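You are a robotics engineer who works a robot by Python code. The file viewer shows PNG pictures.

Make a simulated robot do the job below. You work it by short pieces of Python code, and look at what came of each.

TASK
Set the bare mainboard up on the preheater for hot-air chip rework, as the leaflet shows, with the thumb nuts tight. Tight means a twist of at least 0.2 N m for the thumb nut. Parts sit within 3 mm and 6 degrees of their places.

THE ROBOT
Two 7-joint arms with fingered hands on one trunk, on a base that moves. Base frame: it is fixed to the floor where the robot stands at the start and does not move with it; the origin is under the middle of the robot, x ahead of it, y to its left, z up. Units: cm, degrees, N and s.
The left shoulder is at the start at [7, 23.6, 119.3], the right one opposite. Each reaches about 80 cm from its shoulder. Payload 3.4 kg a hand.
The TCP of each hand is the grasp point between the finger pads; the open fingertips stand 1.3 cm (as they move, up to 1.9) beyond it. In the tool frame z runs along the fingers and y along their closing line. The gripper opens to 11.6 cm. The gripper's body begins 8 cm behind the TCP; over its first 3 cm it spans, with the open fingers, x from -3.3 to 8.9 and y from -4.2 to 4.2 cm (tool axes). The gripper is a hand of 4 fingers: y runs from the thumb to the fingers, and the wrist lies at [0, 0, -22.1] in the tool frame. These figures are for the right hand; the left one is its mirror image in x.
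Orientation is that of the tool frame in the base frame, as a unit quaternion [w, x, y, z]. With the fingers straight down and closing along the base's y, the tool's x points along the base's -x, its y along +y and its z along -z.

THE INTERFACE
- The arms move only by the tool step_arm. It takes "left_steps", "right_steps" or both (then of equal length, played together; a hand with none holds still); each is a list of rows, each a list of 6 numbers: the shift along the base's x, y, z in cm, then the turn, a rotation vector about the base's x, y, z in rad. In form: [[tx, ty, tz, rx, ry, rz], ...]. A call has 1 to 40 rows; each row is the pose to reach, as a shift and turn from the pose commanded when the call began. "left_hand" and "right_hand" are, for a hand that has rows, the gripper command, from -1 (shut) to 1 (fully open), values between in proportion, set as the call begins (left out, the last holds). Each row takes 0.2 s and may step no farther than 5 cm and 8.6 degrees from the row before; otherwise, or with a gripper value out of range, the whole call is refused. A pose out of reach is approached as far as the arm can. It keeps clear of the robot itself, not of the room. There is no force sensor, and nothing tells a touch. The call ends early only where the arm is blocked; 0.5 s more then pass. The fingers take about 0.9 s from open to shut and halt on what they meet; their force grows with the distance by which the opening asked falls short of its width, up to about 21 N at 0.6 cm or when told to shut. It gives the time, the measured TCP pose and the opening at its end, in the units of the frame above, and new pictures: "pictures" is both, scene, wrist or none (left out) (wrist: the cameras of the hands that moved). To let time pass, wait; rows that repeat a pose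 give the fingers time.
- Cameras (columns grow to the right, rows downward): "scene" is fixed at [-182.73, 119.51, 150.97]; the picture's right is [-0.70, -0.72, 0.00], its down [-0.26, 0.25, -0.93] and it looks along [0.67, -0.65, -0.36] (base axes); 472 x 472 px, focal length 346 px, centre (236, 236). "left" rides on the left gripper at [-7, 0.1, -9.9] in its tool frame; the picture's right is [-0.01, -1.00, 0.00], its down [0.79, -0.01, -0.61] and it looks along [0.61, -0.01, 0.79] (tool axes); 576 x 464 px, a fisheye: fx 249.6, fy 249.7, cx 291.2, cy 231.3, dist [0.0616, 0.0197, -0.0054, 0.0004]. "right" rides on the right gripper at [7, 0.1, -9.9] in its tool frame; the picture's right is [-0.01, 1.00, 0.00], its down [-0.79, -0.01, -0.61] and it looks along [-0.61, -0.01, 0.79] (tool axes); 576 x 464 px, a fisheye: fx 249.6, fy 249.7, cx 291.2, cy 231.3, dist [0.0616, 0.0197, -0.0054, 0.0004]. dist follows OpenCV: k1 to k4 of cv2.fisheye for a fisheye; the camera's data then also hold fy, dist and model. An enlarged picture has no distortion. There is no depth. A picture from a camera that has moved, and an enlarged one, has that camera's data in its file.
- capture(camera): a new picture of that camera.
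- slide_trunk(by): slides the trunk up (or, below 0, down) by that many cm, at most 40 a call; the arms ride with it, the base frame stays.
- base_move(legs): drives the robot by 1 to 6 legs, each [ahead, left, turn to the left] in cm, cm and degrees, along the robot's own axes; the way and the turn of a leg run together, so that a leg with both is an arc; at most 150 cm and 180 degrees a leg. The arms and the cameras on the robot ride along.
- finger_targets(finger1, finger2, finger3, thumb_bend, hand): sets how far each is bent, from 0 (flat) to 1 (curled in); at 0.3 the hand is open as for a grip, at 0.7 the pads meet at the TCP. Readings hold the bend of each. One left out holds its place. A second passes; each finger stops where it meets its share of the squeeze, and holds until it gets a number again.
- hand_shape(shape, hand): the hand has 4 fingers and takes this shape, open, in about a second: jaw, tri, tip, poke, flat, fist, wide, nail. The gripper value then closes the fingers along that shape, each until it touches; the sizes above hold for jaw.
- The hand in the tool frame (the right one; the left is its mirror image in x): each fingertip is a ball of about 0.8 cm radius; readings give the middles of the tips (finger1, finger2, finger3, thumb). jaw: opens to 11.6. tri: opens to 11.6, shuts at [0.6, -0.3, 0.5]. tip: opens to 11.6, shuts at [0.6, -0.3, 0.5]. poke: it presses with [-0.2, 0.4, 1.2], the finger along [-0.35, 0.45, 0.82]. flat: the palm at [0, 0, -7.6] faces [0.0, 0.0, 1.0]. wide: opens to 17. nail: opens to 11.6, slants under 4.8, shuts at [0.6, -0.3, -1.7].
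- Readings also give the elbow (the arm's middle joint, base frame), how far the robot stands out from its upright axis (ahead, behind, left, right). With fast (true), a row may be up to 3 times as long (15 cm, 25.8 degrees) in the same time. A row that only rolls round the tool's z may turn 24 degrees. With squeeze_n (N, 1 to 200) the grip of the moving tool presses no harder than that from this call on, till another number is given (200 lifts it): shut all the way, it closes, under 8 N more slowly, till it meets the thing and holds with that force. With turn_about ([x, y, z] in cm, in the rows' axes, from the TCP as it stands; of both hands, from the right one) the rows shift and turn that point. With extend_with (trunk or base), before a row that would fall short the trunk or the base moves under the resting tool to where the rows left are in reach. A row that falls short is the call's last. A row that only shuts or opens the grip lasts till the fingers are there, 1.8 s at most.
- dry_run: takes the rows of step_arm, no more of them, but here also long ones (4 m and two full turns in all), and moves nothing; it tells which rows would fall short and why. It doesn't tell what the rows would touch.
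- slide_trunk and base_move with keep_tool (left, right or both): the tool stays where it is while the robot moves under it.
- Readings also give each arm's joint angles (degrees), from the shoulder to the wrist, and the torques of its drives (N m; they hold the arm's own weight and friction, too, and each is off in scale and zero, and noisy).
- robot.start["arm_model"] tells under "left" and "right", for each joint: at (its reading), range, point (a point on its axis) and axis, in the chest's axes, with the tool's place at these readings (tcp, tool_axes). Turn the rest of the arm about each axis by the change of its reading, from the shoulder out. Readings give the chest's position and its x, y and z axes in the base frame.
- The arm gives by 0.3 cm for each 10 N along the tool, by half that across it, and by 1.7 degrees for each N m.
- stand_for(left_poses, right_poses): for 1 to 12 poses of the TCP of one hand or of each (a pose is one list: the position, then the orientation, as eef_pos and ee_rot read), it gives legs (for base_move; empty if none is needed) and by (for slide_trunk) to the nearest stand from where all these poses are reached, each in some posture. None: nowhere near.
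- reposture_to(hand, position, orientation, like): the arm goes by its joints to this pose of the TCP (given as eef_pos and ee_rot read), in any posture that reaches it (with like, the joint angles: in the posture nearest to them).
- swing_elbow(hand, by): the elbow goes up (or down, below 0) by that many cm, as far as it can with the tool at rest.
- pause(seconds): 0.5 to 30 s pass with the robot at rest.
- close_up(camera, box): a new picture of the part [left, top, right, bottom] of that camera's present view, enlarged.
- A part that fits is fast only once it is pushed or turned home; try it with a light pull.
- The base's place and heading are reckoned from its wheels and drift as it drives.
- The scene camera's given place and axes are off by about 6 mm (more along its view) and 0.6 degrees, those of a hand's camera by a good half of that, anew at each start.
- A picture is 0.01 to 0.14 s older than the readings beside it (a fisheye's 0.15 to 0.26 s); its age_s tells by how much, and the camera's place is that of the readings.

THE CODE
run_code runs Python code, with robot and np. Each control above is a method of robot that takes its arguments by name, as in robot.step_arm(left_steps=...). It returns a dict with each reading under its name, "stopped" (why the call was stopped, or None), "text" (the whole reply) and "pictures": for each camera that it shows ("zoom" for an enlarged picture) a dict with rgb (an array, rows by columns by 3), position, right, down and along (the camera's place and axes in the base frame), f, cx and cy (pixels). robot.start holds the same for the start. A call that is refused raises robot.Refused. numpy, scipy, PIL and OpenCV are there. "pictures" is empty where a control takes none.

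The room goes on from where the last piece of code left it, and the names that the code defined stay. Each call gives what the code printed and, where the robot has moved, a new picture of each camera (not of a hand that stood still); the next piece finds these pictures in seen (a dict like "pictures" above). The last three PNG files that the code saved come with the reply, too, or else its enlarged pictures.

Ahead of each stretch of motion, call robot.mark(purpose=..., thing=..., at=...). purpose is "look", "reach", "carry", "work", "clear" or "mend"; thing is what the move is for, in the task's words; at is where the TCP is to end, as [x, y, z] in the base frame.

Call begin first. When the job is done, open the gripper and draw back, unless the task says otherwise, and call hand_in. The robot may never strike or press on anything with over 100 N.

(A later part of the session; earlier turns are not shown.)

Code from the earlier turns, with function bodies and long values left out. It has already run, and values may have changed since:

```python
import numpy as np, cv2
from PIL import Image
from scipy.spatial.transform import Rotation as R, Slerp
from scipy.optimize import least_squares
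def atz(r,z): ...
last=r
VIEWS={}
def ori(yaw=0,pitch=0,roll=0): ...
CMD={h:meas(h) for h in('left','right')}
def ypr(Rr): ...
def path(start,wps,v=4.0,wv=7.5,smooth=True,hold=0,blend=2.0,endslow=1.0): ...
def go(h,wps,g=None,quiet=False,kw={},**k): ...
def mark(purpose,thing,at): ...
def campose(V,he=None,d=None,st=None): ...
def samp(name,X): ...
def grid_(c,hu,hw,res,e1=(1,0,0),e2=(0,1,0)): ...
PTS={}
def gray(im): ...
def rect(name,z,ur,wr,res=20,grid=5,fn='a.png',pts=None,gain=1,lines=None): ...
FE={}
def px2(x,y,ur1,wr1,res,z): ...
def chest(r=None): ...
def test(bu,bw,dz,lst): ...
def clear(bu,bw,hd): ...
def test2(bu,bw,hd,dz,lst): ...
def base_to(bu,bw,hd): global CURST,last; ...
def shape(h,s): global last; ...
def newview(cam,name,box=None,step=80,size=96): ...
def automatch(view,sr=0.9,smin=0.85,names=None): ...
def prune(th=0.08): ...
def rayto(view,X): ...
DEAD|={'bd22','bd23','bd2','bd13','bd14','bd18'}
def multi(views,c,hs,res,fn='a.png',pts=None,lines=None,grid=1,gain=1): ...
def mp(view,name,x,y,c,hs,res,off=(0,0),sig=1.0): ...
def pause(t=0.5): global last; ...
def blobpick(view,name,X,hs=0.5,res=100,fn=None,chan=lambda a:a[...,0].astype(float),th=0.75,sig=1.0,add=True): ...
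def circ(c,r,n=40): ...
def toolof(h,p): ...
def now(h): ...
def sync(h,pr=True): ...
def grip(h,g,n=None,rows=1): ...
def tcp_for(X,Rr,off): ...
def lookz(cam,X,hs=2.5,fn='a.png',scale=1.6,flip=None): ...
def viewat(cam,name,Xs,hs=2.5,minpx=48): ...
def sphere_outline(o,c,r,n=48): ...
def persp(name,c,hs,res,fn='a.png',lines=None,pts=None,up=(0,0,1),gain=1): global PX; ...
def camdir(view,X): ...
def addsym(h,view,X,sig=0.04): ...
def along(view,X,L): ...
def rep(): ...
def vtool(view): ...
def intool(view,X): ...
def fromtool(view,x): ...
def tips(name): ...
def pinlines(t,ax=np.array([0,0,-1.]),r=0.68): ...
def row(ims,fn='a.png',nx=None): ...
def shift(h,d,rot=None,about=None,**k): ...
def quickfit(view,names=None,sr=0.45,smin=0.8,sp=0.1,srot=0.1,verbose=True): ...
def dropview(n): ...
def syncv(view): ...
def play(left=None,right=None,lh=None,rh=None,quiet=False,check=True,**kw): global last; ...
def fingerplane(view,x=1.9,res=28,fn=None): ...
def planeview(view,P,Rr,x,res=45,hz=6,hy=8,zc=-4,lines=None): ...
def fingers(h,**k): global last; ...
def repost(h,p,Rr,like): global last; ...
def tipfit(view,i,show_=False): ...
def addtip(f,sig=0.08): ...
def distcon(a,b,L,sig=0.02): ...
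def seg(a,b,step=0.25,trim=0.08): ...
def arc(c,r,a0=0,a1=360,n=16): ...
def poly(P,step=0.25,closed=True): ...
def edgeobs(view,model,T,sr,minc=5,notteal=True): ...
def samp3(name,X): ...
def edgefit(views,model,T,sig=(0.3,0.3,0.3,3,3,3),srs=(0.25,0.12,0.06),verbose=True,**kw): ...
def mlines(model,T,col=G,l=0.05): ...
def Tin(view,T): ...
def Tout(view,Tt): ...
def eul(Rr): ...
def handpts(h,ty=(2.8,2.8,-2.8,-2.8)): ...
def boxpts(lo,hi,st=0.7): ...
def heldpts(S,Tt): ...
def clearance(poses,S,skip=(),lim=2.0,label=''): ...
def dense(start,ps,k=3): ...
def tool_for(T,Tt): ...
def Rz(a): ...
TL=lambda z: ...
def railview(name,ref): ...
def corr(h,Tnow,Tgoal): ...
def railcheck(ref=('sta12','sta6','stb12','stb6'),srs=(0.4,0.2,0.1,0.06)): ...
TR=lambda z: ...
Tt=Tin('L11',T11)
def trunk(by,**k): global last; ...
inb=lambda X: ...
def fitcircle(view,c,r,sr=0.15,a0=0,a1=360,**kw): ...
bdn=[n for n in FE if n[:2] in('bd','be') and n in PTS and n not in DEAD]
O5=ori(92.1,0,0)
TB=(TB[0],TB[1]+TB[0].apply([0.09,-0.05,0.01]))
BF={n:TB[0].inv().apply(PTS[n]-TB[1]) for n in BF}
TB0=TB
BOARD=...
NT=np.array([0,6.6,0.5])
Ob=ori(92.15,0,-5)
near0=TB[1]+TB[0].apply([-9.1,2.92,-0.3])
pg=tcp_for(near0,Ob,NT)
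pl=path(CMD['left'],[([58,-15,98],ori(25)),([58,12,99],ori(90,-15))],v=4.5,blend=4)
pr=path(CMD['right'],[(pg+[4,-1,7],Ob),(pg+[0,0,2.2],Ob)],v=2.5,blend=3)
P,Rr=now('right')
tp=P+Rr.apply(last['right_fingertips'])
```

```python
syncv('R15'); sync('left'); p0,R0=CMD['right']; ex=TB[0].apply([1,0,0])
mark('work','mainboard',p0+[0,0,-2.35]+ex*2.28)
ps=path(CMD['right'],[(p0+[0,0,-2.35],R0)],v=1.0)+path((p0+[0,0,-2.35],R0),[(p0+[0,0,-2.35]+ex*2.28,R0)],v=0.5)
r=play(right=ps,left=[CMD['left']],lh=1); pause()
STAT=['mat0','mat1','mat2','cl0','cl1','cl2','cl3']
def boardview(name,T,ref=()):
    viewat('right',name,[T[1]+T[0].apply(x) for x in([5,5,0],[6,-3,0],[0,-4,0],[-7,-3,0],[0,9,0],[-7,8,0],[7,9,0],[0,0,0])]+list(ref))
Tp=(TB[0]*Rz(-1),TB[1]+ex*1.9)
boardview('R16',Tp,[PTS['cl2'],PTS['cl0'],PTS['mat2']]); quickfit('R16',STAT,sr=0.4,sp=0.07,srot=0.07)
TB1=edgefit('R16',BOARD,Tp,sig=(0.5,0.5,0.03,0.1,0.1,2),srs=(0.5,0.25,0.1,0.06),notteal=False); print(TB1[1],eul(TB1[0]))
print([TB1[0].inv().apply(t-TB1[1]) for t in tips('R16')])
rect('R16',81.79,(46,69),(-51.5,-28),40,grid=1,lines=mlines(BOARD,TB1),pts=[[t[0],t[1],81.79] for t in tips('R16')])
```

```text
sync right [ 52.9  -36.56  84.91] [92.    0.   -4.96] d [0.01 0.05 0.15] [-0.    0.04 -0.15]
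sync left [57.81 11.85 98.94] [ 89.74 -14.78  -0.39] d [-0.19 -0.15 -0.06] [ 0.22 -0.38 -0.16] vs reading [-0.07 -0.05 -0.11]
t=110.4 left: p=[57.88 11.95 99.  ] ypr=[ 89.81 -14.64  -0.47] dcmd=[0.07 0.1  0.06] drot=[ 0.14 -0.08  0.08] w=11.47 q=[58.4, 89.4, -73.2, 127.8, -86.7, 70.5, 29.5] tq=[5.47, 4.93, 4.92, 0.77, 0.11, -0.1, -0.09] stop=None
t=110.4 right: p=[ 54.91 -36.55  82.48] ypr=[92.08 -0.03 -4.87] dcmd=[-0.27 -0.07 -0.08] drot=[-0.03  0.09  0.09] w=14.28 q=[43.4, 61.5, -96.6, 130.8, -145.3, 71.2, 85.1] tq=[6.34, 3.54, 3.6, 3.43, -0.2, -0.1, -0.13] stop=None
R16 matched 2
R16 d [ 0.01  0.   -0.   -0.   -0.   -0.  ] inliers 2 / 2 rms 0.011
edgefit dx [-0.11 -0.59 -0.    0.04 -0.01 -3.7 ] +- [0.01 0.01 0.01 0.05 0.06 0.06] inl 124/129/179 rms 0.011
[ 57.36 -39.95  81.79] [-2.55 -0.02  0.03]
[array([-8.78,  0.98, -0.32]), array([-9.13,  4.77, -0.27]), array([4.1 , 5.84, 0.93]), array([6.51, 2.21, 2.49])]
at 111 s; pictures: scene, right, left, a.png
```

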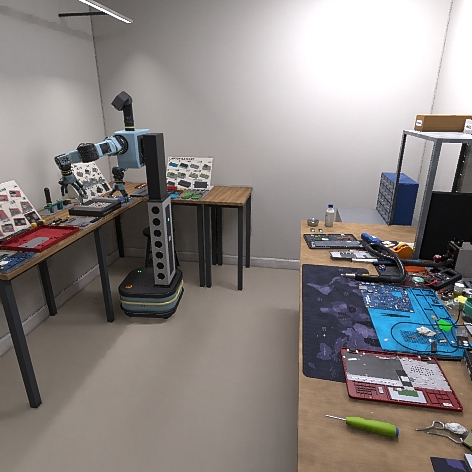

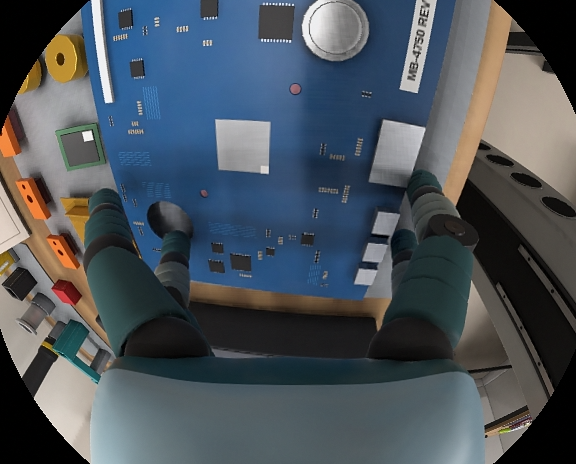

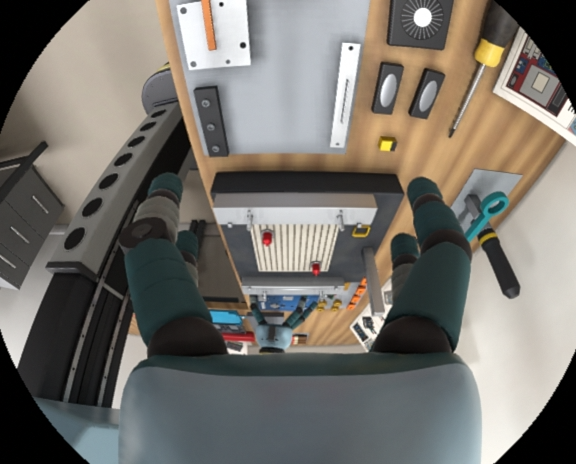

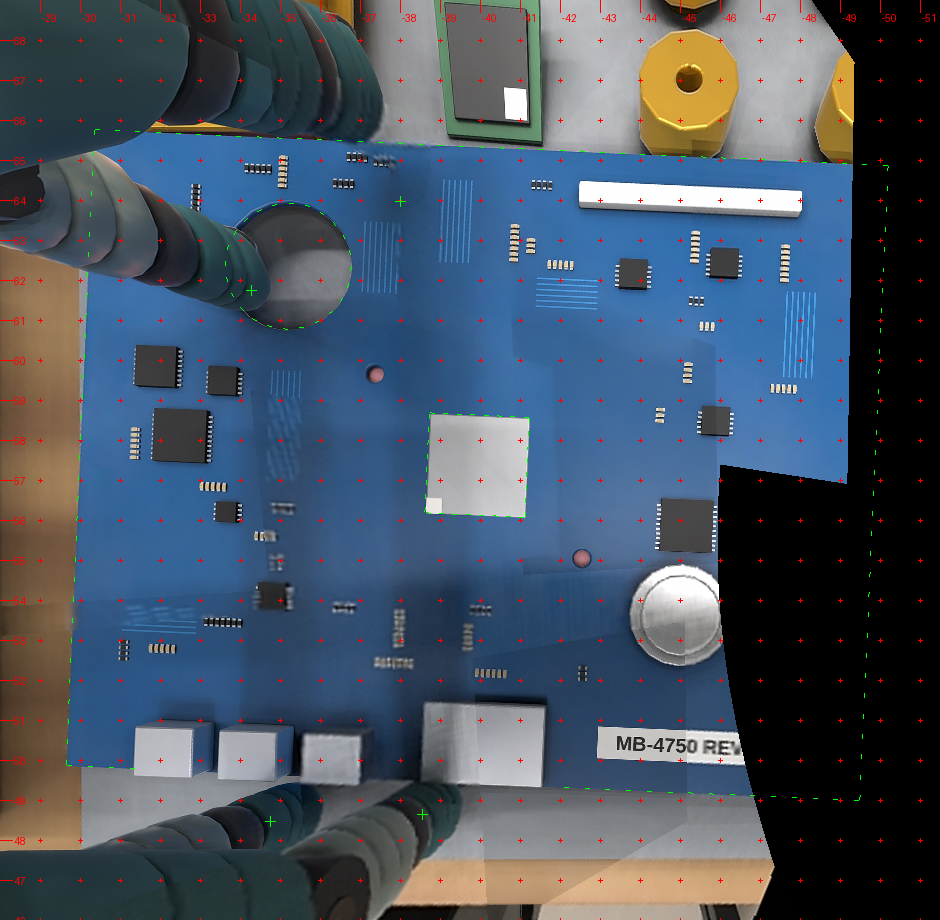

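```python
syncv('R16'); dropview('R16'); TB=TB1
yb=eul(TB[0])[0]; NT=np.array([0,6.62,0.48]); near1=TB[1]+TB[0].apply([-8.95,2.92,-0.3])
Oa=ori(90+yb,0,-4.5); Ob=ori(90+yb,0,0)
A=(tcp_for(near1,Oa,NT),Oa); B=(tcp_for(near1,Ob,NT),Ob)
mark('reach','mainboard',B[0])
ps=path(CMD['right'],[A],v=0.5,wv=2,smooth=False)+path(A,[B],v=0.25,wv=1.5,smooth=False)
r=play(right=ps); pause()
boardview('t',TB,[PTS['cl2'],PTS['cl0'],PTS['mat2']]); quickfit('t',STAT,sr=0.4,sp=0.07,srot=0.07)
TB1=edgefit('t',BOARD,TB,sig=(0.5,0.5,0.1,0.3,0.3,2),srs=(0.25,0.1,0.06),notteal=False); print(TB1[1],eul(TB1[0]))
print([TB1[0].inv().apply(t-TB1[1]) for t in tips('t')],last['right_fingertips']); dropview('t')
persp('t',TB[1]+TB[0].apply([4.7,4.9,0]),2.5,130,gain=1.4)
```

```text
sync right [ 55.04 -36.49  82.54] [91.97  0.03 -4.9 ] d [-0.14 -0.02 -0.02] [ 0.02  0.06 -0.03]
t=112.6 right: p=[ 55.23 -37.07  82.07] ypr=[87.73 -0.    0.  ] dcmd=[ 0.07 -0.14  0.1 ] drot=[-0.   -0.    0.27] w=14.23 q=[43.8, 61.0, -94.5, 127.5, -137.3, 70.8, 84.4] tq=[6.94, 3.06, 4.15, 2.8, 0.13, -0.12, -0.16] stop=None
t matched 2
t d [-0.02 -0.02 -0.06 -0.02  0.03 -0.  ] inliers 2 / 2 rms 0.010
edgefit dx [ 0.15  0.04 -0.06  0.08 -0.08 -0.21] +- [0.01 0.01 0.01 0.06 0.1  0.08] inl 107/112/179 rms 0.013
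[ 57.51 -39.9   81.73] [-2.76 -0.09  0.11]
[array([-8.95,  1.06, -0.1 ]), array([-8.94,  4.88, -0.15]), array([ 4.39,  4.98, -0.08]), array([6.65, 1.2 , 1.31])] [[1.88, 6.63, 0.42], [-1.94, 6.6, 0.46], [-1.96, -6.73, 0.4], [1.84, -8.97, -0.98]]
at 113 s; pictures: scene, right, a.png
```

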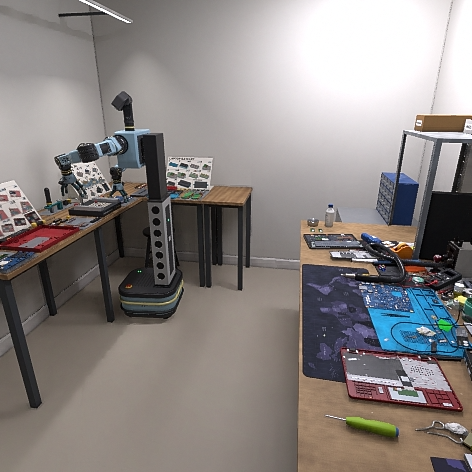

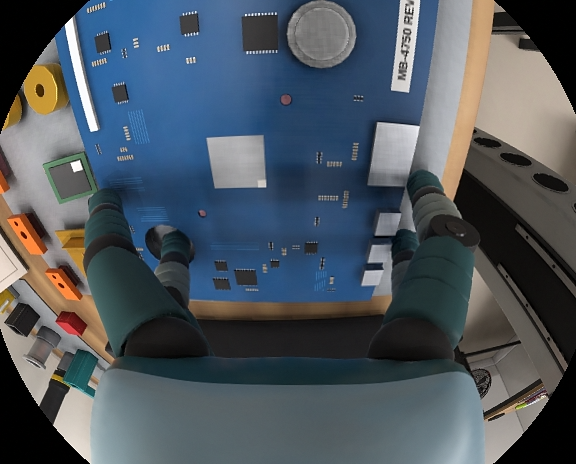

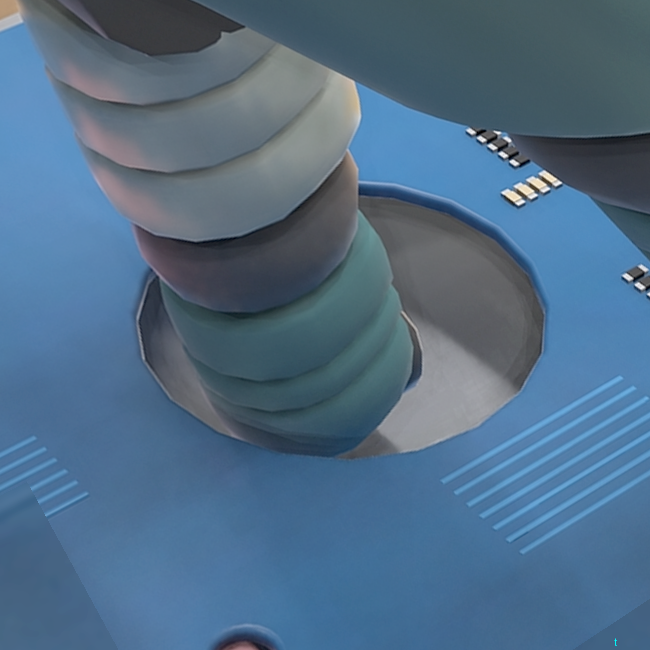

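```python
TB=TB1; syncv('t')
r=play(right=[shift('right',[0,-0.08,-0.25])],squeeze_n=15)
fingers('right',finger1=0.39,finger2=0.39,finger3=0.40)
def boardcheck(T,ref,names,srs=(0.4,0.2,0.1,0.06),name='t'):
    boardview(name,T,[PTS[n] for n in ref]); quickfit(name,names,sr=0.4,sp=0.07,srot=0.07)
    T=edgefit(name,BOARD,T if Tt is None else Tout(name,Tt),sig=(0.5,0.5,0.5,3,3,3),srs=srs,notteal=False); print('board',T[1],eul(T[0]),'in tool',Tin(name,T)[1],eul(Tin(name,T)[0]*Rz(0)),last['right_fingertips']); dropview(name); return T
Tt=None; TB=boardcheck(TB,('cl2','cl0','mat2'),STAT); Tt=Tin('t',TB)
print([TB[0].inv().apply(t-TB[1]) for t in tips('t')])
Image.fromarray(VIEWS['t']['full']['rgb']).resize((144,116)).save('a.png')
```

```text
sync right [ 55.33 -36.81  82.05] [87.6  -0.02 -0.15] d [0.17 0.11 0.08] [-0.02 -0.15  0.15]
t=113.7 right: p=[ 55.07 -37.    81.71] ypr=[87.88 -0.05  0.1 ] dcmd=[-0.26 -0.11 -0.09] drot=[-0.03  0.26  0.28] w=14.23 q=[43.6, 60.8, -94.6, 126.9, -137.6, 70.4, 84.2] tq=[6.23, 3.13, 3.67, 2.65, -0.1, -0.12, -0.12] stop=None
right [[1.86, 6.1, 0.4], [-1.87, 6.28, 0.34], [-1.9, -6.48, 0.43], [1.84, -8.97, -0.98]] [0.33, 0.33, 0.31, 0.04] 13.7 None
t matched 2
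t d [ 0.02 -0.09 -0.04 -0.02  0.01 -0.03] inliers 2 / 2 rms 0.013
edgefit dx [ 0.2   0.01 -0.01 -0.03  0.01  0.3 ] +- [0.01 0.01 0.01 0.06 0.1  0.08] inl 104/110/179 rms 0.011
board [ 57.71 -39.9   81.72] [-2.46 -0.08  0.09] in tool [ 2.91 -2.47  0.  ] [ -89.89   -0.03 -179.84] [[1.86, 6.1, 0.4], [-1.87, 6.28, 0.34], [-1.9, -6.48, 0.43], [1.84, -8.97, -0.98]]
[array([-8.57,  1.03, -0.41]), array([-8.76,  4.76, -0.36]), array([ 4.  ,  4.82, -0.44]), array([6.49, 1.09, 0.98])]
at 115 s; pictures: scene, right, a.png
```

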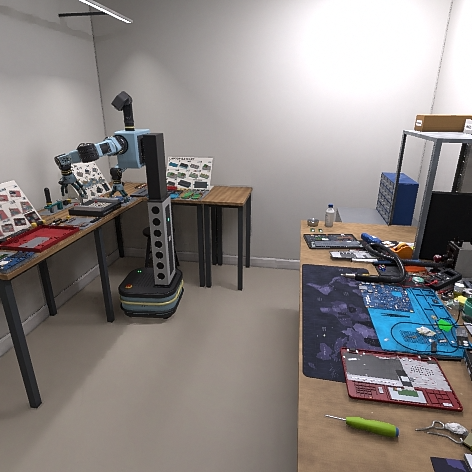

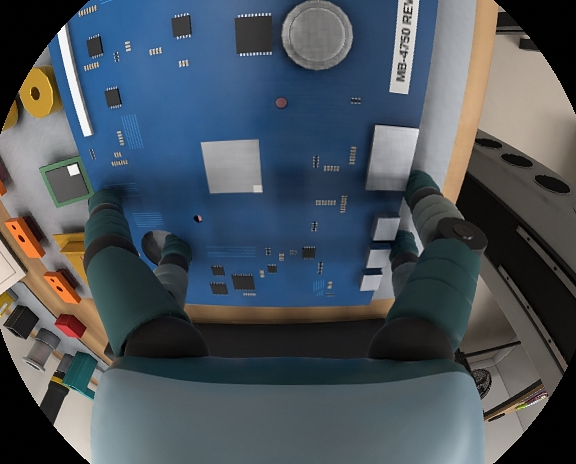

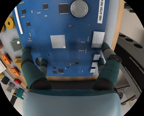

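```python
syncv('t')
mark('carry','mainboard',[55.9,-9.6,86.9])
r=go('right',[shift('right',[-0.2,0,0.8])],v=0.4); pause(1.0)
TB=boardcheck(Tout(now('right'),Tt),('cl2','cl0','mat2'),STAT)
Image.fromarray(VIEWS['t']['full']['rgb']).resize((144,116)).save('a.png')
```

```text
sync right [ 55.36 -36.89  81.71] [87.65 -0.08 -0.11] d [ 0.03  0.01 -0.09] [-0.06  0.04  0.05]
t=116.8 right: p=[ 54.97 -37.07  82.69] ypr=[87.73  0.01 -0.26] dcmd=[-0.19 -0.19  0.18] drot=[ 0.08 -0.15  0.07] w=13.3 q=[43.9, 61.9, -94.2, 128.9, -137.4, 71.3, 84.6] tq=[5.88, 3.44, 3.14, 2.87, -0.02, -0.04, -0.12] stop=None
t matched 2
t d [ 0.05 -0.07  0.03 -0.01 -0.02 -0.03] inliers 2 / 2 rms 0.013
edgefit dx [ 0.19  0.07 -0.24 -2.15  3.43 -0.15] +- [0.02 0.02 0.02 0.1  0.16 0.18] inl 58/78/179 rms 0.012
board [ 57.59 -39.86  82.39] [-2.77  3.01 -2.07] in tool [ 2.83 -2.66  0.24] [-89.68  -3.36 177.86] [[1.83, 5.38, 0.6], [-1.98, 5.51, 0.58], [-1.92, -6.22, 0.44], [1.84, -8.97, -0.98]]
at 118 s; pictures: scene, right, a.png
```

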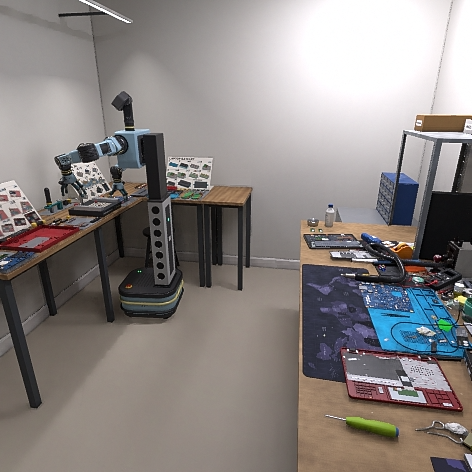

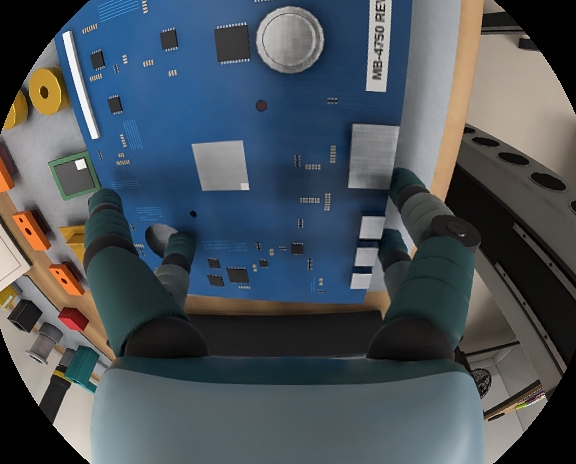

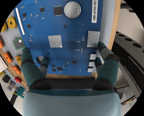

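```python
def objmatch(view,ref,feat,Tref,T,hp=0.55,sr=0.6,res=40,smin=0.8):
    """features (object frame, on its top plane) matched between ref view and this view -> rays"""
    out=[]; o,C=campose(VIEWS[view])
    for n,x in feat.items():
        M0=Tref[0].as_matrix(); M=T[0].as_matrix(); X=T[1]+M@x
        a=gray(samp(ref,grid_(Tref[1]+M0@x,hp,hp,res,M0[:,0],M0[:,1]))); b=gray(samp(view,grid_(X,hp+sr,hp+sr,res,M[:,0],M[:,1])))
        a=cv2.GaussianBlur(a,(0,0),1.2); b=cv2.GaussianBlur(b,(0,0),1.2)
        if a.std()<2 or b.min()==0: continue
        m=cv2.matchTemplate(b,a,cv2.TM_CCOEFF_NORMED); _,s,_,(j,i)=cv2.minMaxLoc(m)
        if s<smin or i in(0,m.shape[0]-1) or j in(0,m.shape[1]-1): continue
        di=0.5*(m[i-1,j]-m[i+1,j])/(m[i-1,j]-2*m[i,j]+m[i+1,j]); dj=0.5*(m[i,j-1]-m[i,j+1])/(m[i,j-1]-2*m[i,j]+m[i,j+1]); c=(m.shape[0]-1)/2
        d=X-M[:,0]*(i+di-c)/res-M[:,1]*(j+dj-c)/res-o; out.append((x,o,d/np.linalg.norm(d)))
    return out
def objfit(views,ref,feat,Tref,T,srs=(0.9,0.3)):
    for sr in srs:
        ob=sum([objmatch(v,ref,feat,Tref,T,sr=sr) for v in views],[]); x=np.array([k[0] for k in ob]);O_=np.array([k[1] for k in ob]);D=np.array([k[2] for k in ob])
        mk=lambda p:(R.from_rotvec(p[3:])*T[0],T[1]+p[:3])
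        f=lambda p:np.cross(mk(p)[0].apply(x)+mk(p)[1]-O_,D).ravel()
        s=least_squares(f,np.zeros(6),loss='soft_l1',f_scale=0.02); s=least_squares(f,s.x,loss='cauchy',f_scale=0.02); T=mk(s.x); e=np.linalg.norm(s.fun.reshape(-1,3),axis=1)
    print(f'objfit {(e<0.05).sum()}/{len(e)} rms {np.sqrt(np.mean(e[e<0.05]**2)):.3f}'); return T
fp=[(185,211),(256,170),(287,172),(360,180),(391,147),(597,161),(580,235),(627,255),(786,219),(894,230),(800,298),(790,371),(906,380),(760,424),(900,548),(967,627),(950,673),(694,740),(566,675),(553,709),(585,749),(468,747),(470,704),(402,685),(318,638),(301,607),(320,573),(235,553),(136,510),(260,714),(189,751),(143,757),(168,289),(497,552),(605,441),(609,558),(488,445),(730,817),(945,810)]
BFE={i:TB0[0].inv().apply(px2(x+0.5,y+0.5,66,-28,48,81.79)-TB0[1]) for i,(x,y) in enumerate(fp)}
Tp=(TB[0],TB[1]+[0.3,0,0])
viewat('right','R17',[Tp[1]+Tp[0].apply(x) for x in([5,5,0],[6,-3,0],[0,-4,0],[-7,-3,0],[0,8,0],[-7,8,0],[7,9,0],[0,0,0],[-7,1,0],[-7,5,0],[-4,4,0],[6,1,0])]); VIEWS['R17']['d']=VIEWS['t']['d']
TB=objfit(['R17'],'R14',BFE,TB0,Tp); print(TB[1],eul(TB[0]),[TB[0].inv().apply(t-TB[1]) for t in tips('R17')])
row([persp('R17',TB[1]+TB[0].apply([4.2,4.9,0]),2.5,120,gain=1.4,fn=None,lines=mlines(BOARD,TB)),persp('R17',TB[1]+TB[0].apply([-8,3,0]),2.5,120,gain=1.4,fn=None,lines=mlines(BOARD,TB))])
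viewat('scene','S3',[TB[1]],hs=12,minpx=20); persp('S3',TB[1],(8,14),40,fn='b.png',gain=1.2)
```

```text
objfit 26/26 rms 0.012
[ 58.2  -39.71  81.9 ] [-0.71  4.38  0.07] [array([-8.6 ,  1.09, -0.58]), array([-8.62,  4.9 , -0.56]), array([3.06, 4.49, 0.55]), array([5.56, 0.65, 2.18])]
at 118 s; pictures: a.png, b.png
```

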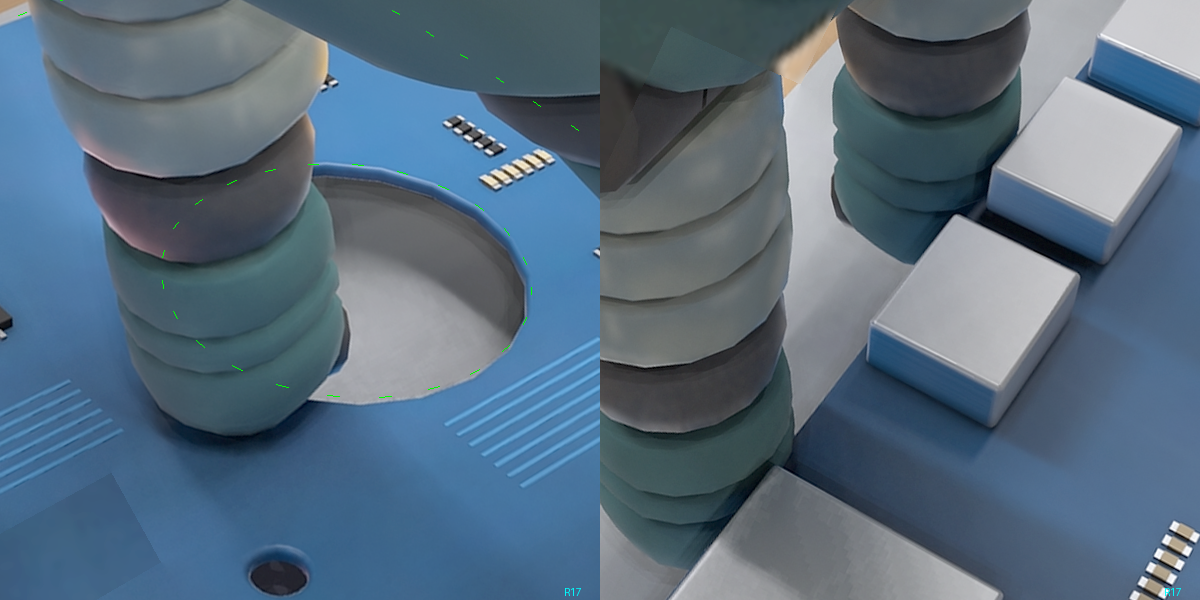

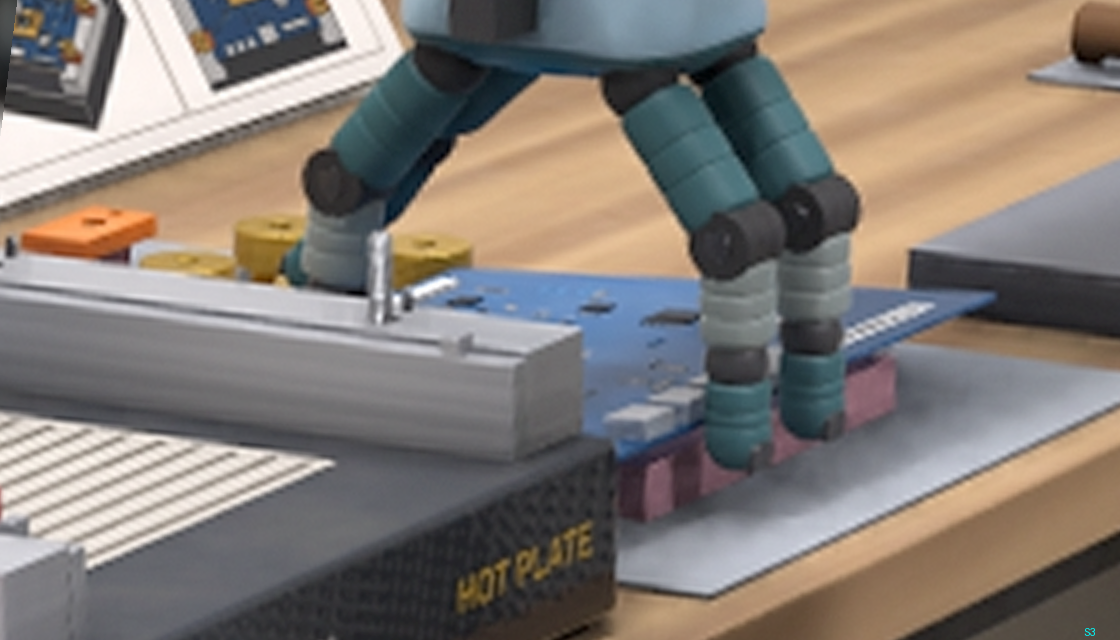

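```python
syncv('R17'); tp=tips('R17')
mark('mend','mainboard',CMD['right'][0]+[0,0,-0.35])
ax=TB[0].apply([0,1,0]); ax[2]=0
g=shift('right',[0,0,0.1],rot=-4.0*ax,about=tp[2]); print(ypr(g[1]),g[0]+g[1].apply(last['right_fingertips']))
r=go('right',[g],wv=1.2,v=0.3)
fingers('right',finger1=0.285,finger2=0.285,finger3=0.285); pause()
viewat('right','R18',[TB[1]+TB[0].apply(x) for x in([5,5,0],[6,-3,0],[0,-4,0],[-7,-3,0],[0,8,0],[7,9,0],[0,0,0],[-4,4,0],[8,-6,0],[11,-1,0])]+[PTS['cl2'],PTS['cl0'],PTS['mat2']]); quickfit('R18',STAT,sr=0.4,sp=0.07,srot=0.07)
TB=objfit(['R18'],'R14',BFE,TB0,(Rz(-0.7),np.array([58.2,-39.7,81.79]))); print(TB[1],eul(TB[0]),[TB[0].inv().apply(t-TB[1]) for t in tips('R18')])
multi(['R14','R18'],[68,-40,81.79],(6,12),45)
```

```text
sync right [ 55.05 -36.91  82.62] [87.55  0.07 -0.35] d [-0.11 -0.03  0.1 ] [ 0.14 -0.24 -0.11]
[87.56  0.19 -4.35] [[ 49.64 -38.51  81.27]
 [ 49.67 -34.7   81.29]
 [ 61.35 -35.26  82.32]
 [ 63.82 -39.14  83.93]]
t=119.6 right: p=[ 54.89 -36.92  82.3 ] ypr=[87.56 -0.22 -4.16] dcmd=[-0.15 -0.01  0.02] drot=[-0.4   0.2   0.01] w=12.76 q=[42.1, 61.8, -95.3, 130.2, -144.6, 71.4, 88.4] tq=[5.89, 3.25, 3.43, 2.43, -0.26, 0.05, -0.13] stop=None
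right [[1.87, 6.0, 0.74], [-1.88, 5.95, 0.6], [-1.93, -7.06, 0.26], [1.84, -8.97, -0.98]] [0.34, 0.34, 0.26, 0.04] 13.59 None
R18 matched 2
R18 d [ 0.02 -0.02  0.02 -0.   -0.01 -0.01] inliers 2 / 2 rms 0.010
objfit 26/26 rms 0.013
[ 58.71 -39.69  81.75] [-2.74 -0.28  0.13] [array([-10.31,   0.64,  -0.63]), array([-10.01,   4.53,  -0.48]), array([3.11, 4.57, 0.53]), array([5.12, 0.81, 2.03])]
at 122 s; pictures: scene, right, a.png
```

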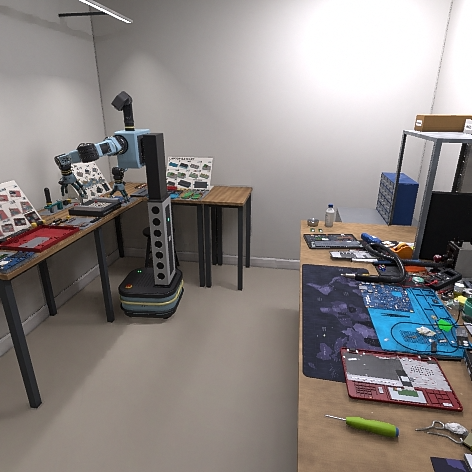

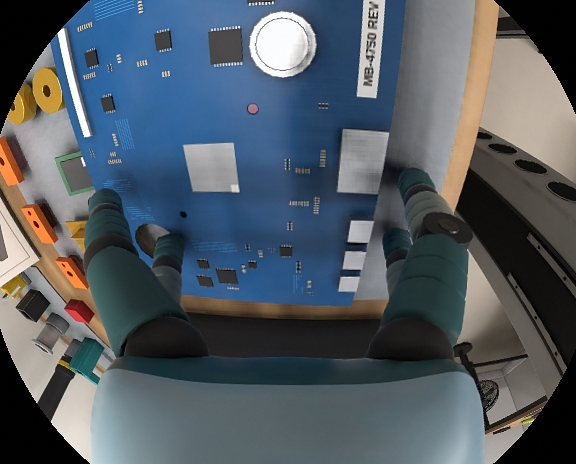

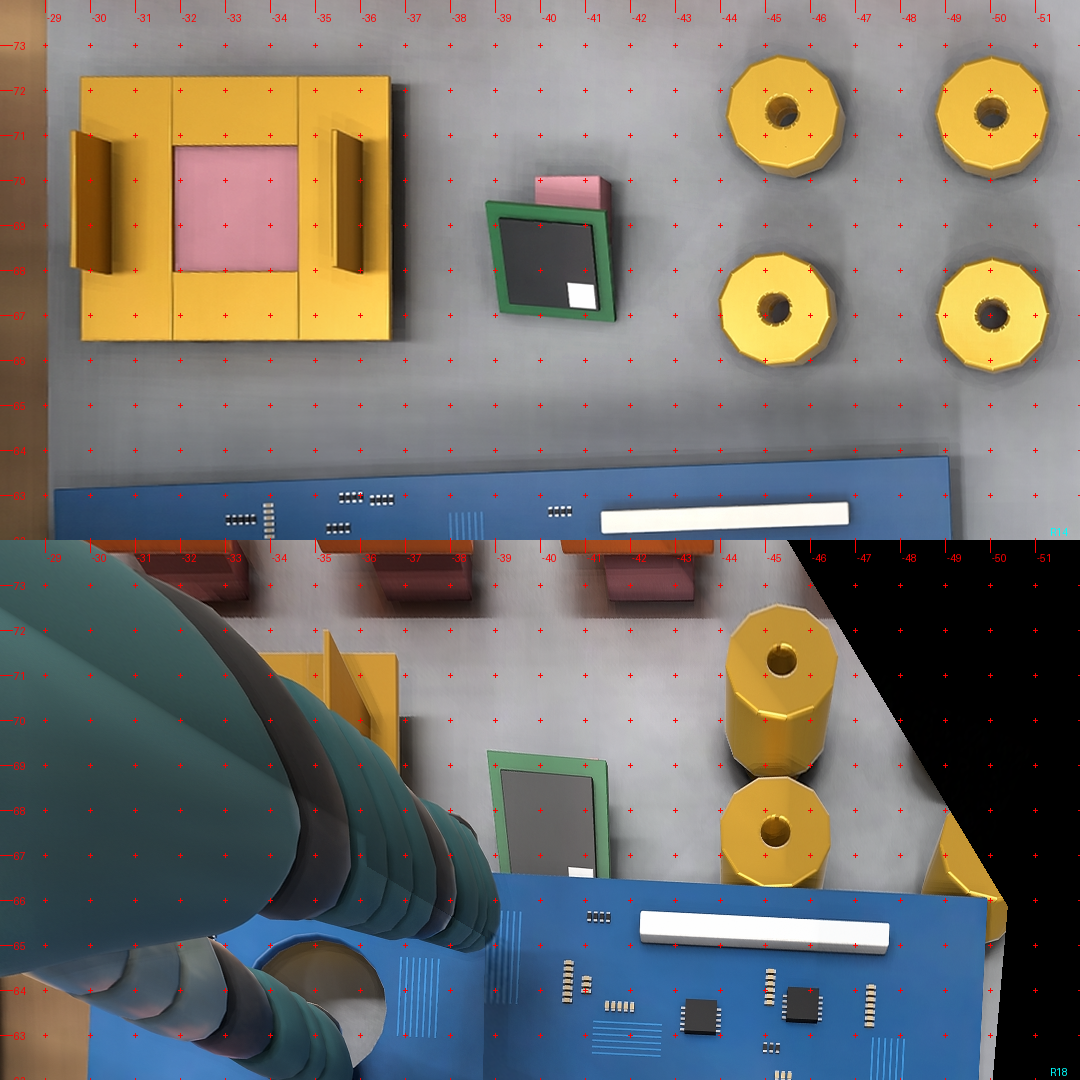

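```python
syncv('R18')
r=play(right=[shift('right',[0,0,0.45])])
fingers('right',finger1=0.26,finger2=0.26,finger3=0.31); pause()
print(last['right_fingertips'])
def bcheck(T,name='t',ref=('cl2','cl0','mat2'),names=None,srs=(0.6,0.3)):
    viewat('right',name,[T[1]+T[0].apply(x) for x in([5,5,0],[6,-3,0],[0,-4,0],[-6,-3,0],[0,8,0],[-5,5,0],[0,0,0])]+[PTS[n] for n in ref]); quickfit(name,names or STAT,sr=0.4,sp=0.07,srot=0.07)
    T=objfit([name],'R14',BFE,TB0,T,srs=srs); dropview(name); print('board',T[1],eul(T[0]),'tips',[T[0].inv().apply(t-T[1]) for t in tips(name)[:3]])
    Image.fromarray(VIEWS[name]['full']['rgb']).resize((144,116)).save('a.png'); return T
TB=bcheck(TB)
```

```text
sync right [ 55.06 -36.91  82.17] [87.56 -0.11 -4.16] d [ 0.03  0.   -0.11] [-0.29  0.2  -0.  ]
t=122.3 right: p=[ 55.03 -37.1   82.64] ypr=[87.72 -0.08 -3.95] dcmd=[-0.03 -0.19  0.02] drot=[0.04 0.21 0.17] w=14.31 q=[42.4, 62.2, -95.0, 130.8, -143.9, 71.9, 88.0] tq=[6.98, 3.62, 3.15, 2.88, 0.06, -0.01, -0.16] stop=None
right [[1.9, 7.02, 0.3], [-1.89, 7.04, 0.31], [-1.87, -6.53, 0.37], [1.84, -8.97, -0.98]] [0.26, 0.26, 0.31, 0.04] 14.55 None
[[1.9, 7.02, 0.3], [-1.89, 7.04, 0.31], [-1.87, -6.53, 0.37], [1.84, -8.97, -0.98]]
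t matched 3
t d [-0.02 -0.01 -0.   -0.    0.    0.  ] inliers 3 / 3 rms 0.007
objfit 28/28 rms 0.013
board [ 58.77 -39.66  81.74] [-2.59 -0.24  0.05] tips [array([-10.73,   0.65,   0.1 ]), array([-10.76,   4.44,   0.07]), array([2.79, 4.45, 0.92])]
at 124 s; pictures: scene, right, a.png
```

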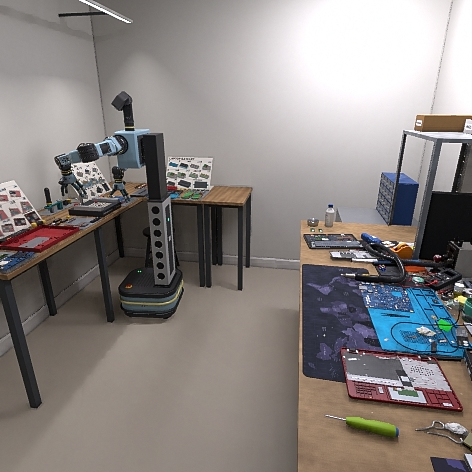

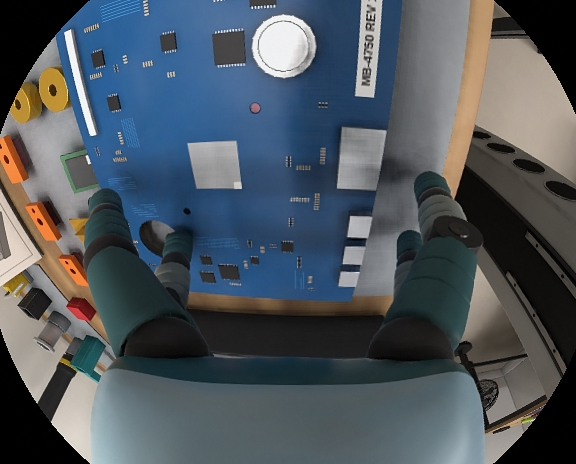

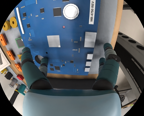

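```python
syncv('t'); yb=eul(TB[0])[0]; HT=np.array([-1.87,-6.53,0.37]); hb=lambda x,z:TB[1]+TB[0].apply([x,4.85,z])
Oa=ori(90+yb,0,-3.0); Ob=ori(90+yb,0,0)
A=(tcp_for(hb(4.25,0.9),Oa,HT),Oa); B=(tcp_for(hb(4.15,-0.45),Ob,HT),Ob)
mark('mend','mainboard',B[0])
fingers('right',thumb_bend=0.0)
r=go('right',[A,B],v=0.6,wv=2,blend=0.4,kw=dict(squeeze_n=200))
fingers('right',finger1=0.42,finger2=0.42,finger3=0.42)
for k in range(3): pause(0.7); print(last['right_fingertips'],last['right_bend'])
TB=bcheck(TB)
row([persp('t',TB[1]+TB[0].apply([4.2,4.9,0]),2.5,100,gain=1.4,fn=None),persp('t',TB[1]+TB[0].apply([-8,3,0]),2.5,100,gain=1.4,fn=None)])
```

```text
sync right [ 55.13 -36.92  82.59] [87.51 -0.24 -4.08] d [ 0.07 -0.01 -0.03] [-0.13  0.08 -0.04]
right [[1.9, 7.02, 0.3], [-1.89, 7.04, 0.31], [-1.87, -6.53, 0.37], [1.89, -9.25, -1.06]] [0.26, 0.26, 0.31, 0.06] 14.71 None
t=126.4 right: p=[ 56.35 -36.64  81.73] ypr=[87.47  0.3   0.16] dcmd=[-0.17 -0.07  0.05] drot=[0.31 0.15 0.07] w=14.71 q=[45.5, 59.6, -95.1, 124.9, -135.5, 69.5, 83.4] tq=[6.53, 3.14, 3.7, 2.8, 0.19, -0.15, -0.15] stop=None
right [[1.95, 6.29, 0.4], [-1.91, 6.64, 0.32], [-1.86, -6.02, 0.45], [1.89, -9.25, -1.06]] [0.31, 0.3, 0.34, 0.06] 14.15 None
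[[1.95, 6.29, 0.4], [-1.84, 6.52, 0.34], [-1.86, -6.02, 0.45], [1.89, -9.25, -1.06]] [0.31, 0.31, 0.34, 0.06]
[[1.95, 6.29, 0.4], [-1.84, 6.52, 0.34], [-1.86, -6.02, 0.45], [1.89, -9.25, -1.06]] [0.31, 0.31, 0.34, 0.06]
[[1.95, 6.29, 0.4], [-1.84, 6.52, 0.34], [-1.86, -6.02, 0.45], [1.89, -9.25, -1.06]] [0.31, 0.31, 0.34, 0.06]
t matched 2
t d [ 0.04 -0.02  0.05  0.   -0.03 -0.02] inliers 2 / 2 rms 0.010
objfit 26/26 rms 0.011
board [ 58.6  -39.67  81.8 ] [-0.91 -0.2   0.05] tips [array([-8.6 ,  1.32, -0.46]), array([-8.73,  5.11, -0.38]), array([ 3.81,  4.78, -0.56])]
at 130 s; pictures: scene, right, a.png
```

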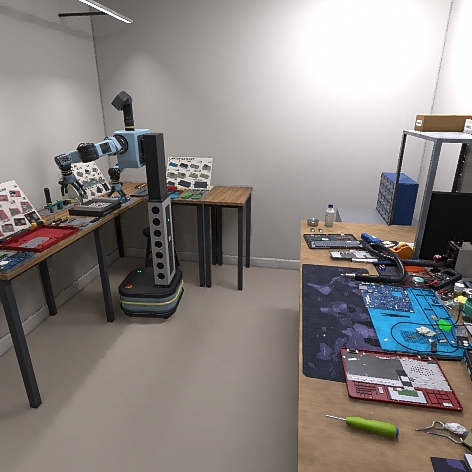

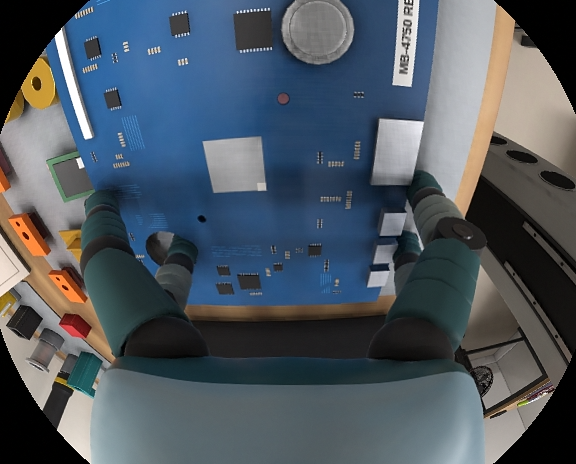

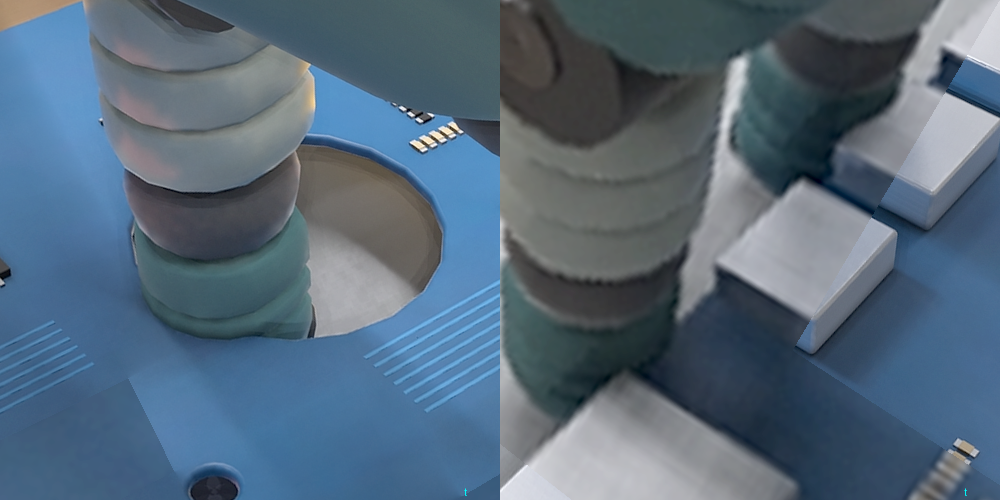

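```python
syncv('t'); Tt=Tin('t',TB); print(Tt[1],eul(Tt[0]))
mark('carry','mainboard',[55.9,-9.6,86.9])
r=go('right',[shift('right',[-0.15,0,0.5])],v=0.2); pause(0.7); print(last['right_fingertips'])
TB=bcheck(Tout(now('right'),Tt)); T_=Tin('t',TB); print(T_[1],eul(T_[0]))
```

```text
sync right [ 56.39 -36.55  81.71] [87.47  0.31  0.12] d [-0.13  0.02  0.03] [0.31 0.11 0.07]
[ 3.02 -2.34 -0.11] [-91.62   0.31 179.74]
t=131.1 right: p=[ 56.18 -36.75  82.25] ypr=[87.63  0.3   0.16] dcmd=[-0.06 -0.2   0.04] drot=[-0.    0.04  0.16] w=14.11 q=[45.7, 60.4, -94.8, 126.0, -135.2, 70.0, 83.4] tq=[7.58, 4.1, 4.77, 3.46, 0.04, -0.06, -0.08] stop=None
[[1.95, 6.29, 0.4], [-1.84, 6.52, 0.34], [-1.86, -6.02, 0.45], [1.89, -9.25, -1.06]]
t matched 2
t d [ 0.02 -0.    0.04  0.01 -0.02 -0.  ] inliers 2 / 2 rms 0.006
objfit 26/26 rms 0.010
board [ 58.61 -39.74  82.02] [-0.67 -0.08  2.61] tips [array([-8.63,  1.32, -0.32]), array([-8.74,  5.11, -0.41]), array([ 3.8 ,  4.73, -0.53])]
[ 3.   -2.38  0.12] [ -91.82    0.13 -177.73]
at 132 s; pictures: scene, right, a.png
```

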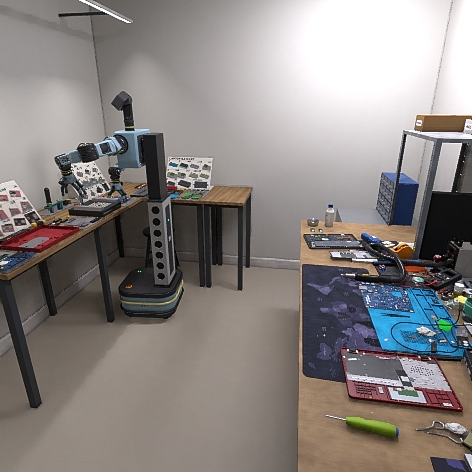

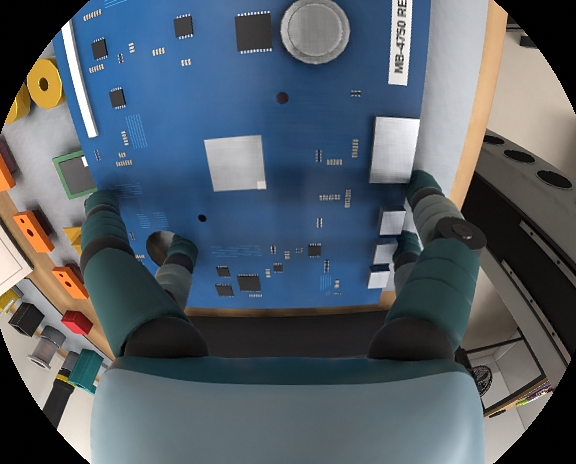

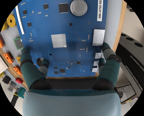

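```python
Tt=T_
r=go('right',[shift('right',[0,0,0.5])],v=0.2); pause(0.7); print(last['right_fingertips'])
TB=bcheck(Tout(now('right'),Tt)); T_=Tin('t',TB); print(T_[1],eul(T_[0]))
```

```text
t=132.9 right: p=[ 56.09 -36.8   82.63] ypr=[87.63  0.3   0.16] dcmd=[-0.15 -0.25 -0.08] drot=[-0.    0.04  0.16] w=14.1 q=[45.9, 60.8, -94.5, 126.9, -134.8, 70.6, 83.4] tq=[7.07, 3.98, 4.32, 3.31, 0.09, -0.04, -0.17] stop=None
[[1.95, 6.29, 0.4], [-1.84, 6.52, 0.34], [-1.86, -6.02, 0.45], [1.89, -9.25, -1.06]]
t matched 2
t d [ 0.02 -0.05 -0.01 -0.01  0.   -0.02] inliers 2 / 2 rms 0.007
objfit 25/25 rms 0.011
board [ 58.5  -39.71  82.33] [-0.79 -0.15  5.24] tips [array([-8.62,  1.3 , -0.15]), array([-8.74,  5.09, -0.41]), array([ 3.8 ,  4.72, -0.53])]
[ 3.   -2.37  0.34] [ -91.75    0.19 -175.13]
at 134 s; pictures: scene, right, a.png
```

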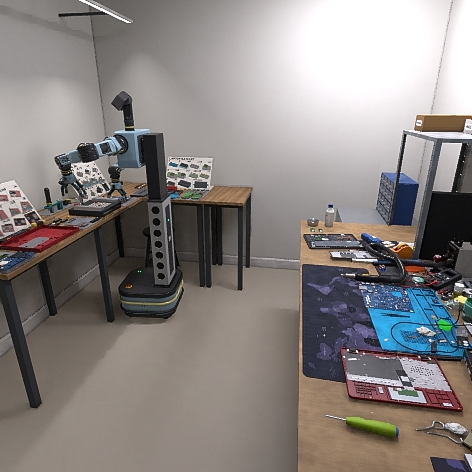

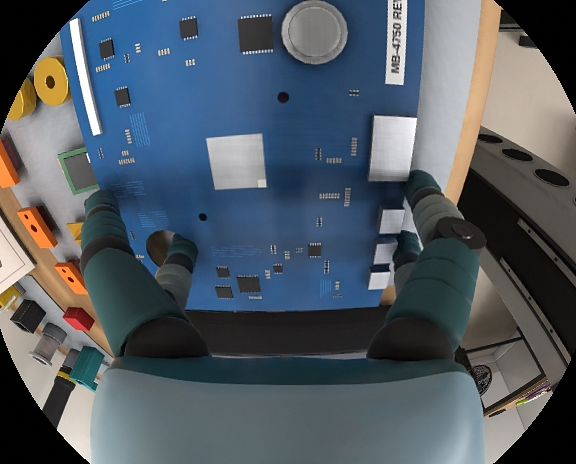

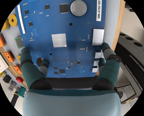

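```python
mark('mend','mainboard',CMD['right'][0]+[-0.6,0,-1.0])
r=go('right',[shift('right',[-0.6,0,-1.02])],v=0.3)
fingers('right',finger1=0.25,finger2=0.0,finger3=0.28); pause()
print(last['right_fingertips'])
TB=bcheck((Rz(-0.8),np.array([57.9,-39.7,81.79])))
```

```text
t=135.0 right: p=[ 55.73 -36.61  81.68] ypr=[87.63  0.19  0.37] dcmd=[ 0.09 -0.07 -0.01] drot=[-0.11  0.25  0.16] w=14.09 q=[44.7, 60.2, -95.2, 126.0, -136.5, 69.8, 84.0] tq=[6.19, 3.51, 3.89, 3.57, 0.05, -0.1, -0.06] stop=None
right [[1.94, 7.09, 0.21], [-1.89, 9.04, -1.01], [-1.87, -6.76, 0.39], [1.89, -9.25, -1.06]] [0.25, 0.02, 0.28, 0.06] 14.78 None
[[1.94, 7.09, 0.21], [-1.92, 9.25, -1.16], [-1.87, -6.76, 0.39], [1.89, -9.25, -1.06]]
t matched 2
t d [-0.  0. -0. -0.  0.  0.] inliers 2 / 2 rms 0.006
objfit 25/25 rms 0.010
board [ 57.81 -39.74  81.78] [ 0.47 -0.17  0.13] tips [array([-9.3 ,  1.56, -0.25]), array([-11.25,   5.52,   1.15]), array([ 4.73,  4.63, -0.48])]
at 137 s; pictures: scene, right, a.png
```

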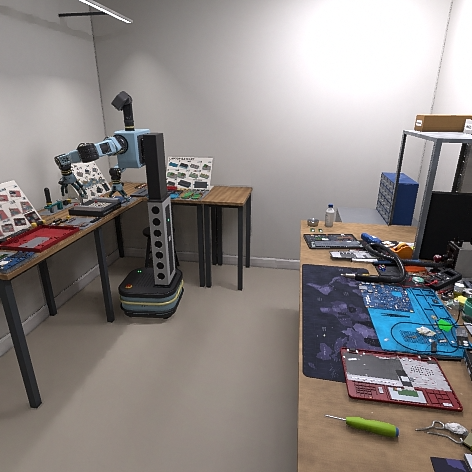

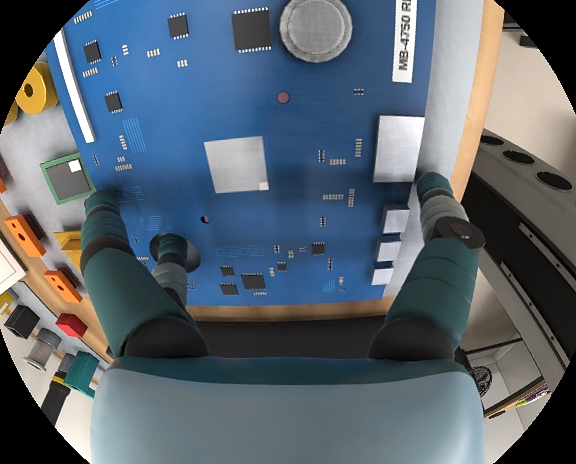

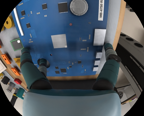

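```python
syncv('t'); yb=eul(TB[0])[0]; Ob=ori(90+yb); TT=np.array([1.9,-6.45,0.45]); hb=lambda x,z:TB[1]+TB[0].apply([x,4.94,z])
A=(tcp_for(hb(4.25,1.4),Ob,TT),Ob)
r=go('right',[shift('right',[0,0,1.8]),A],v=1.5,blend=0.5)
fingers('right',finger3=0.03,thumb_bend=0.31); pause(); print(last['right_fingertips'])
TB=bcheck(TB); print([TB[0].inv().apply(t-TB[1]) for t in tips('t')])
```

```text
sync right [ 55.67 -36.64  81.72] [87.46  0.42  0.12] d [ 0.03 -0.09  0.03] [ 0.11 -0.01 -0.01]
t=138.5 right: p=[ 55.5  -32.98  83.56] ypr=[90.6  -0.16  0.31] dcmd=[-0.05 -0.05 -0.1 ] drot=[-0.16  0.3   0.13] w=14.81 q=[46.1, 53.3, -93.7, 127.1, -135.3, 76.9, 85.9] tq=[6.8, 2.28, 3.94, 3.02, -0.01, -0.08, -0.12] stop=None
right [[1.94, 7.09, 0.21], [-1.83, 9.3, -1.26], [-1.88, -8.81, -0.85], [1.9, -6.56, 0.46]] [0.25, 0.0, 0.05, 0.31] 12.1 None
[[1.94, 7.09, 0.21], [-1.83, 9.3, -1.26], [-1.89, -8.88, -0.91], [1.9, -6.56, 0.46]]
t matched 1
t d [-0.01  0.03  0.01  0.01 -0.    0.01] inliers 1 / 1 rms 0.008
objfit 21/21 rms 0.014
board [ 57.82 -39.73  81.77] [ 0.45 -0.23  0.06] tips [array([-9.23,  4.93,  1.72]), array([-11.43,   8.71,   3.19]), array([6.75, 8.74, 2.73])]
[array([-9.23,  4.93,  1.72]), array([-11.43,   8.71,   3.19]), array([6.75, 8.74, 2.73]), array([4.42, 4.95, 1.39])]
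at 140 s; pictures: scene, right, a.png
```

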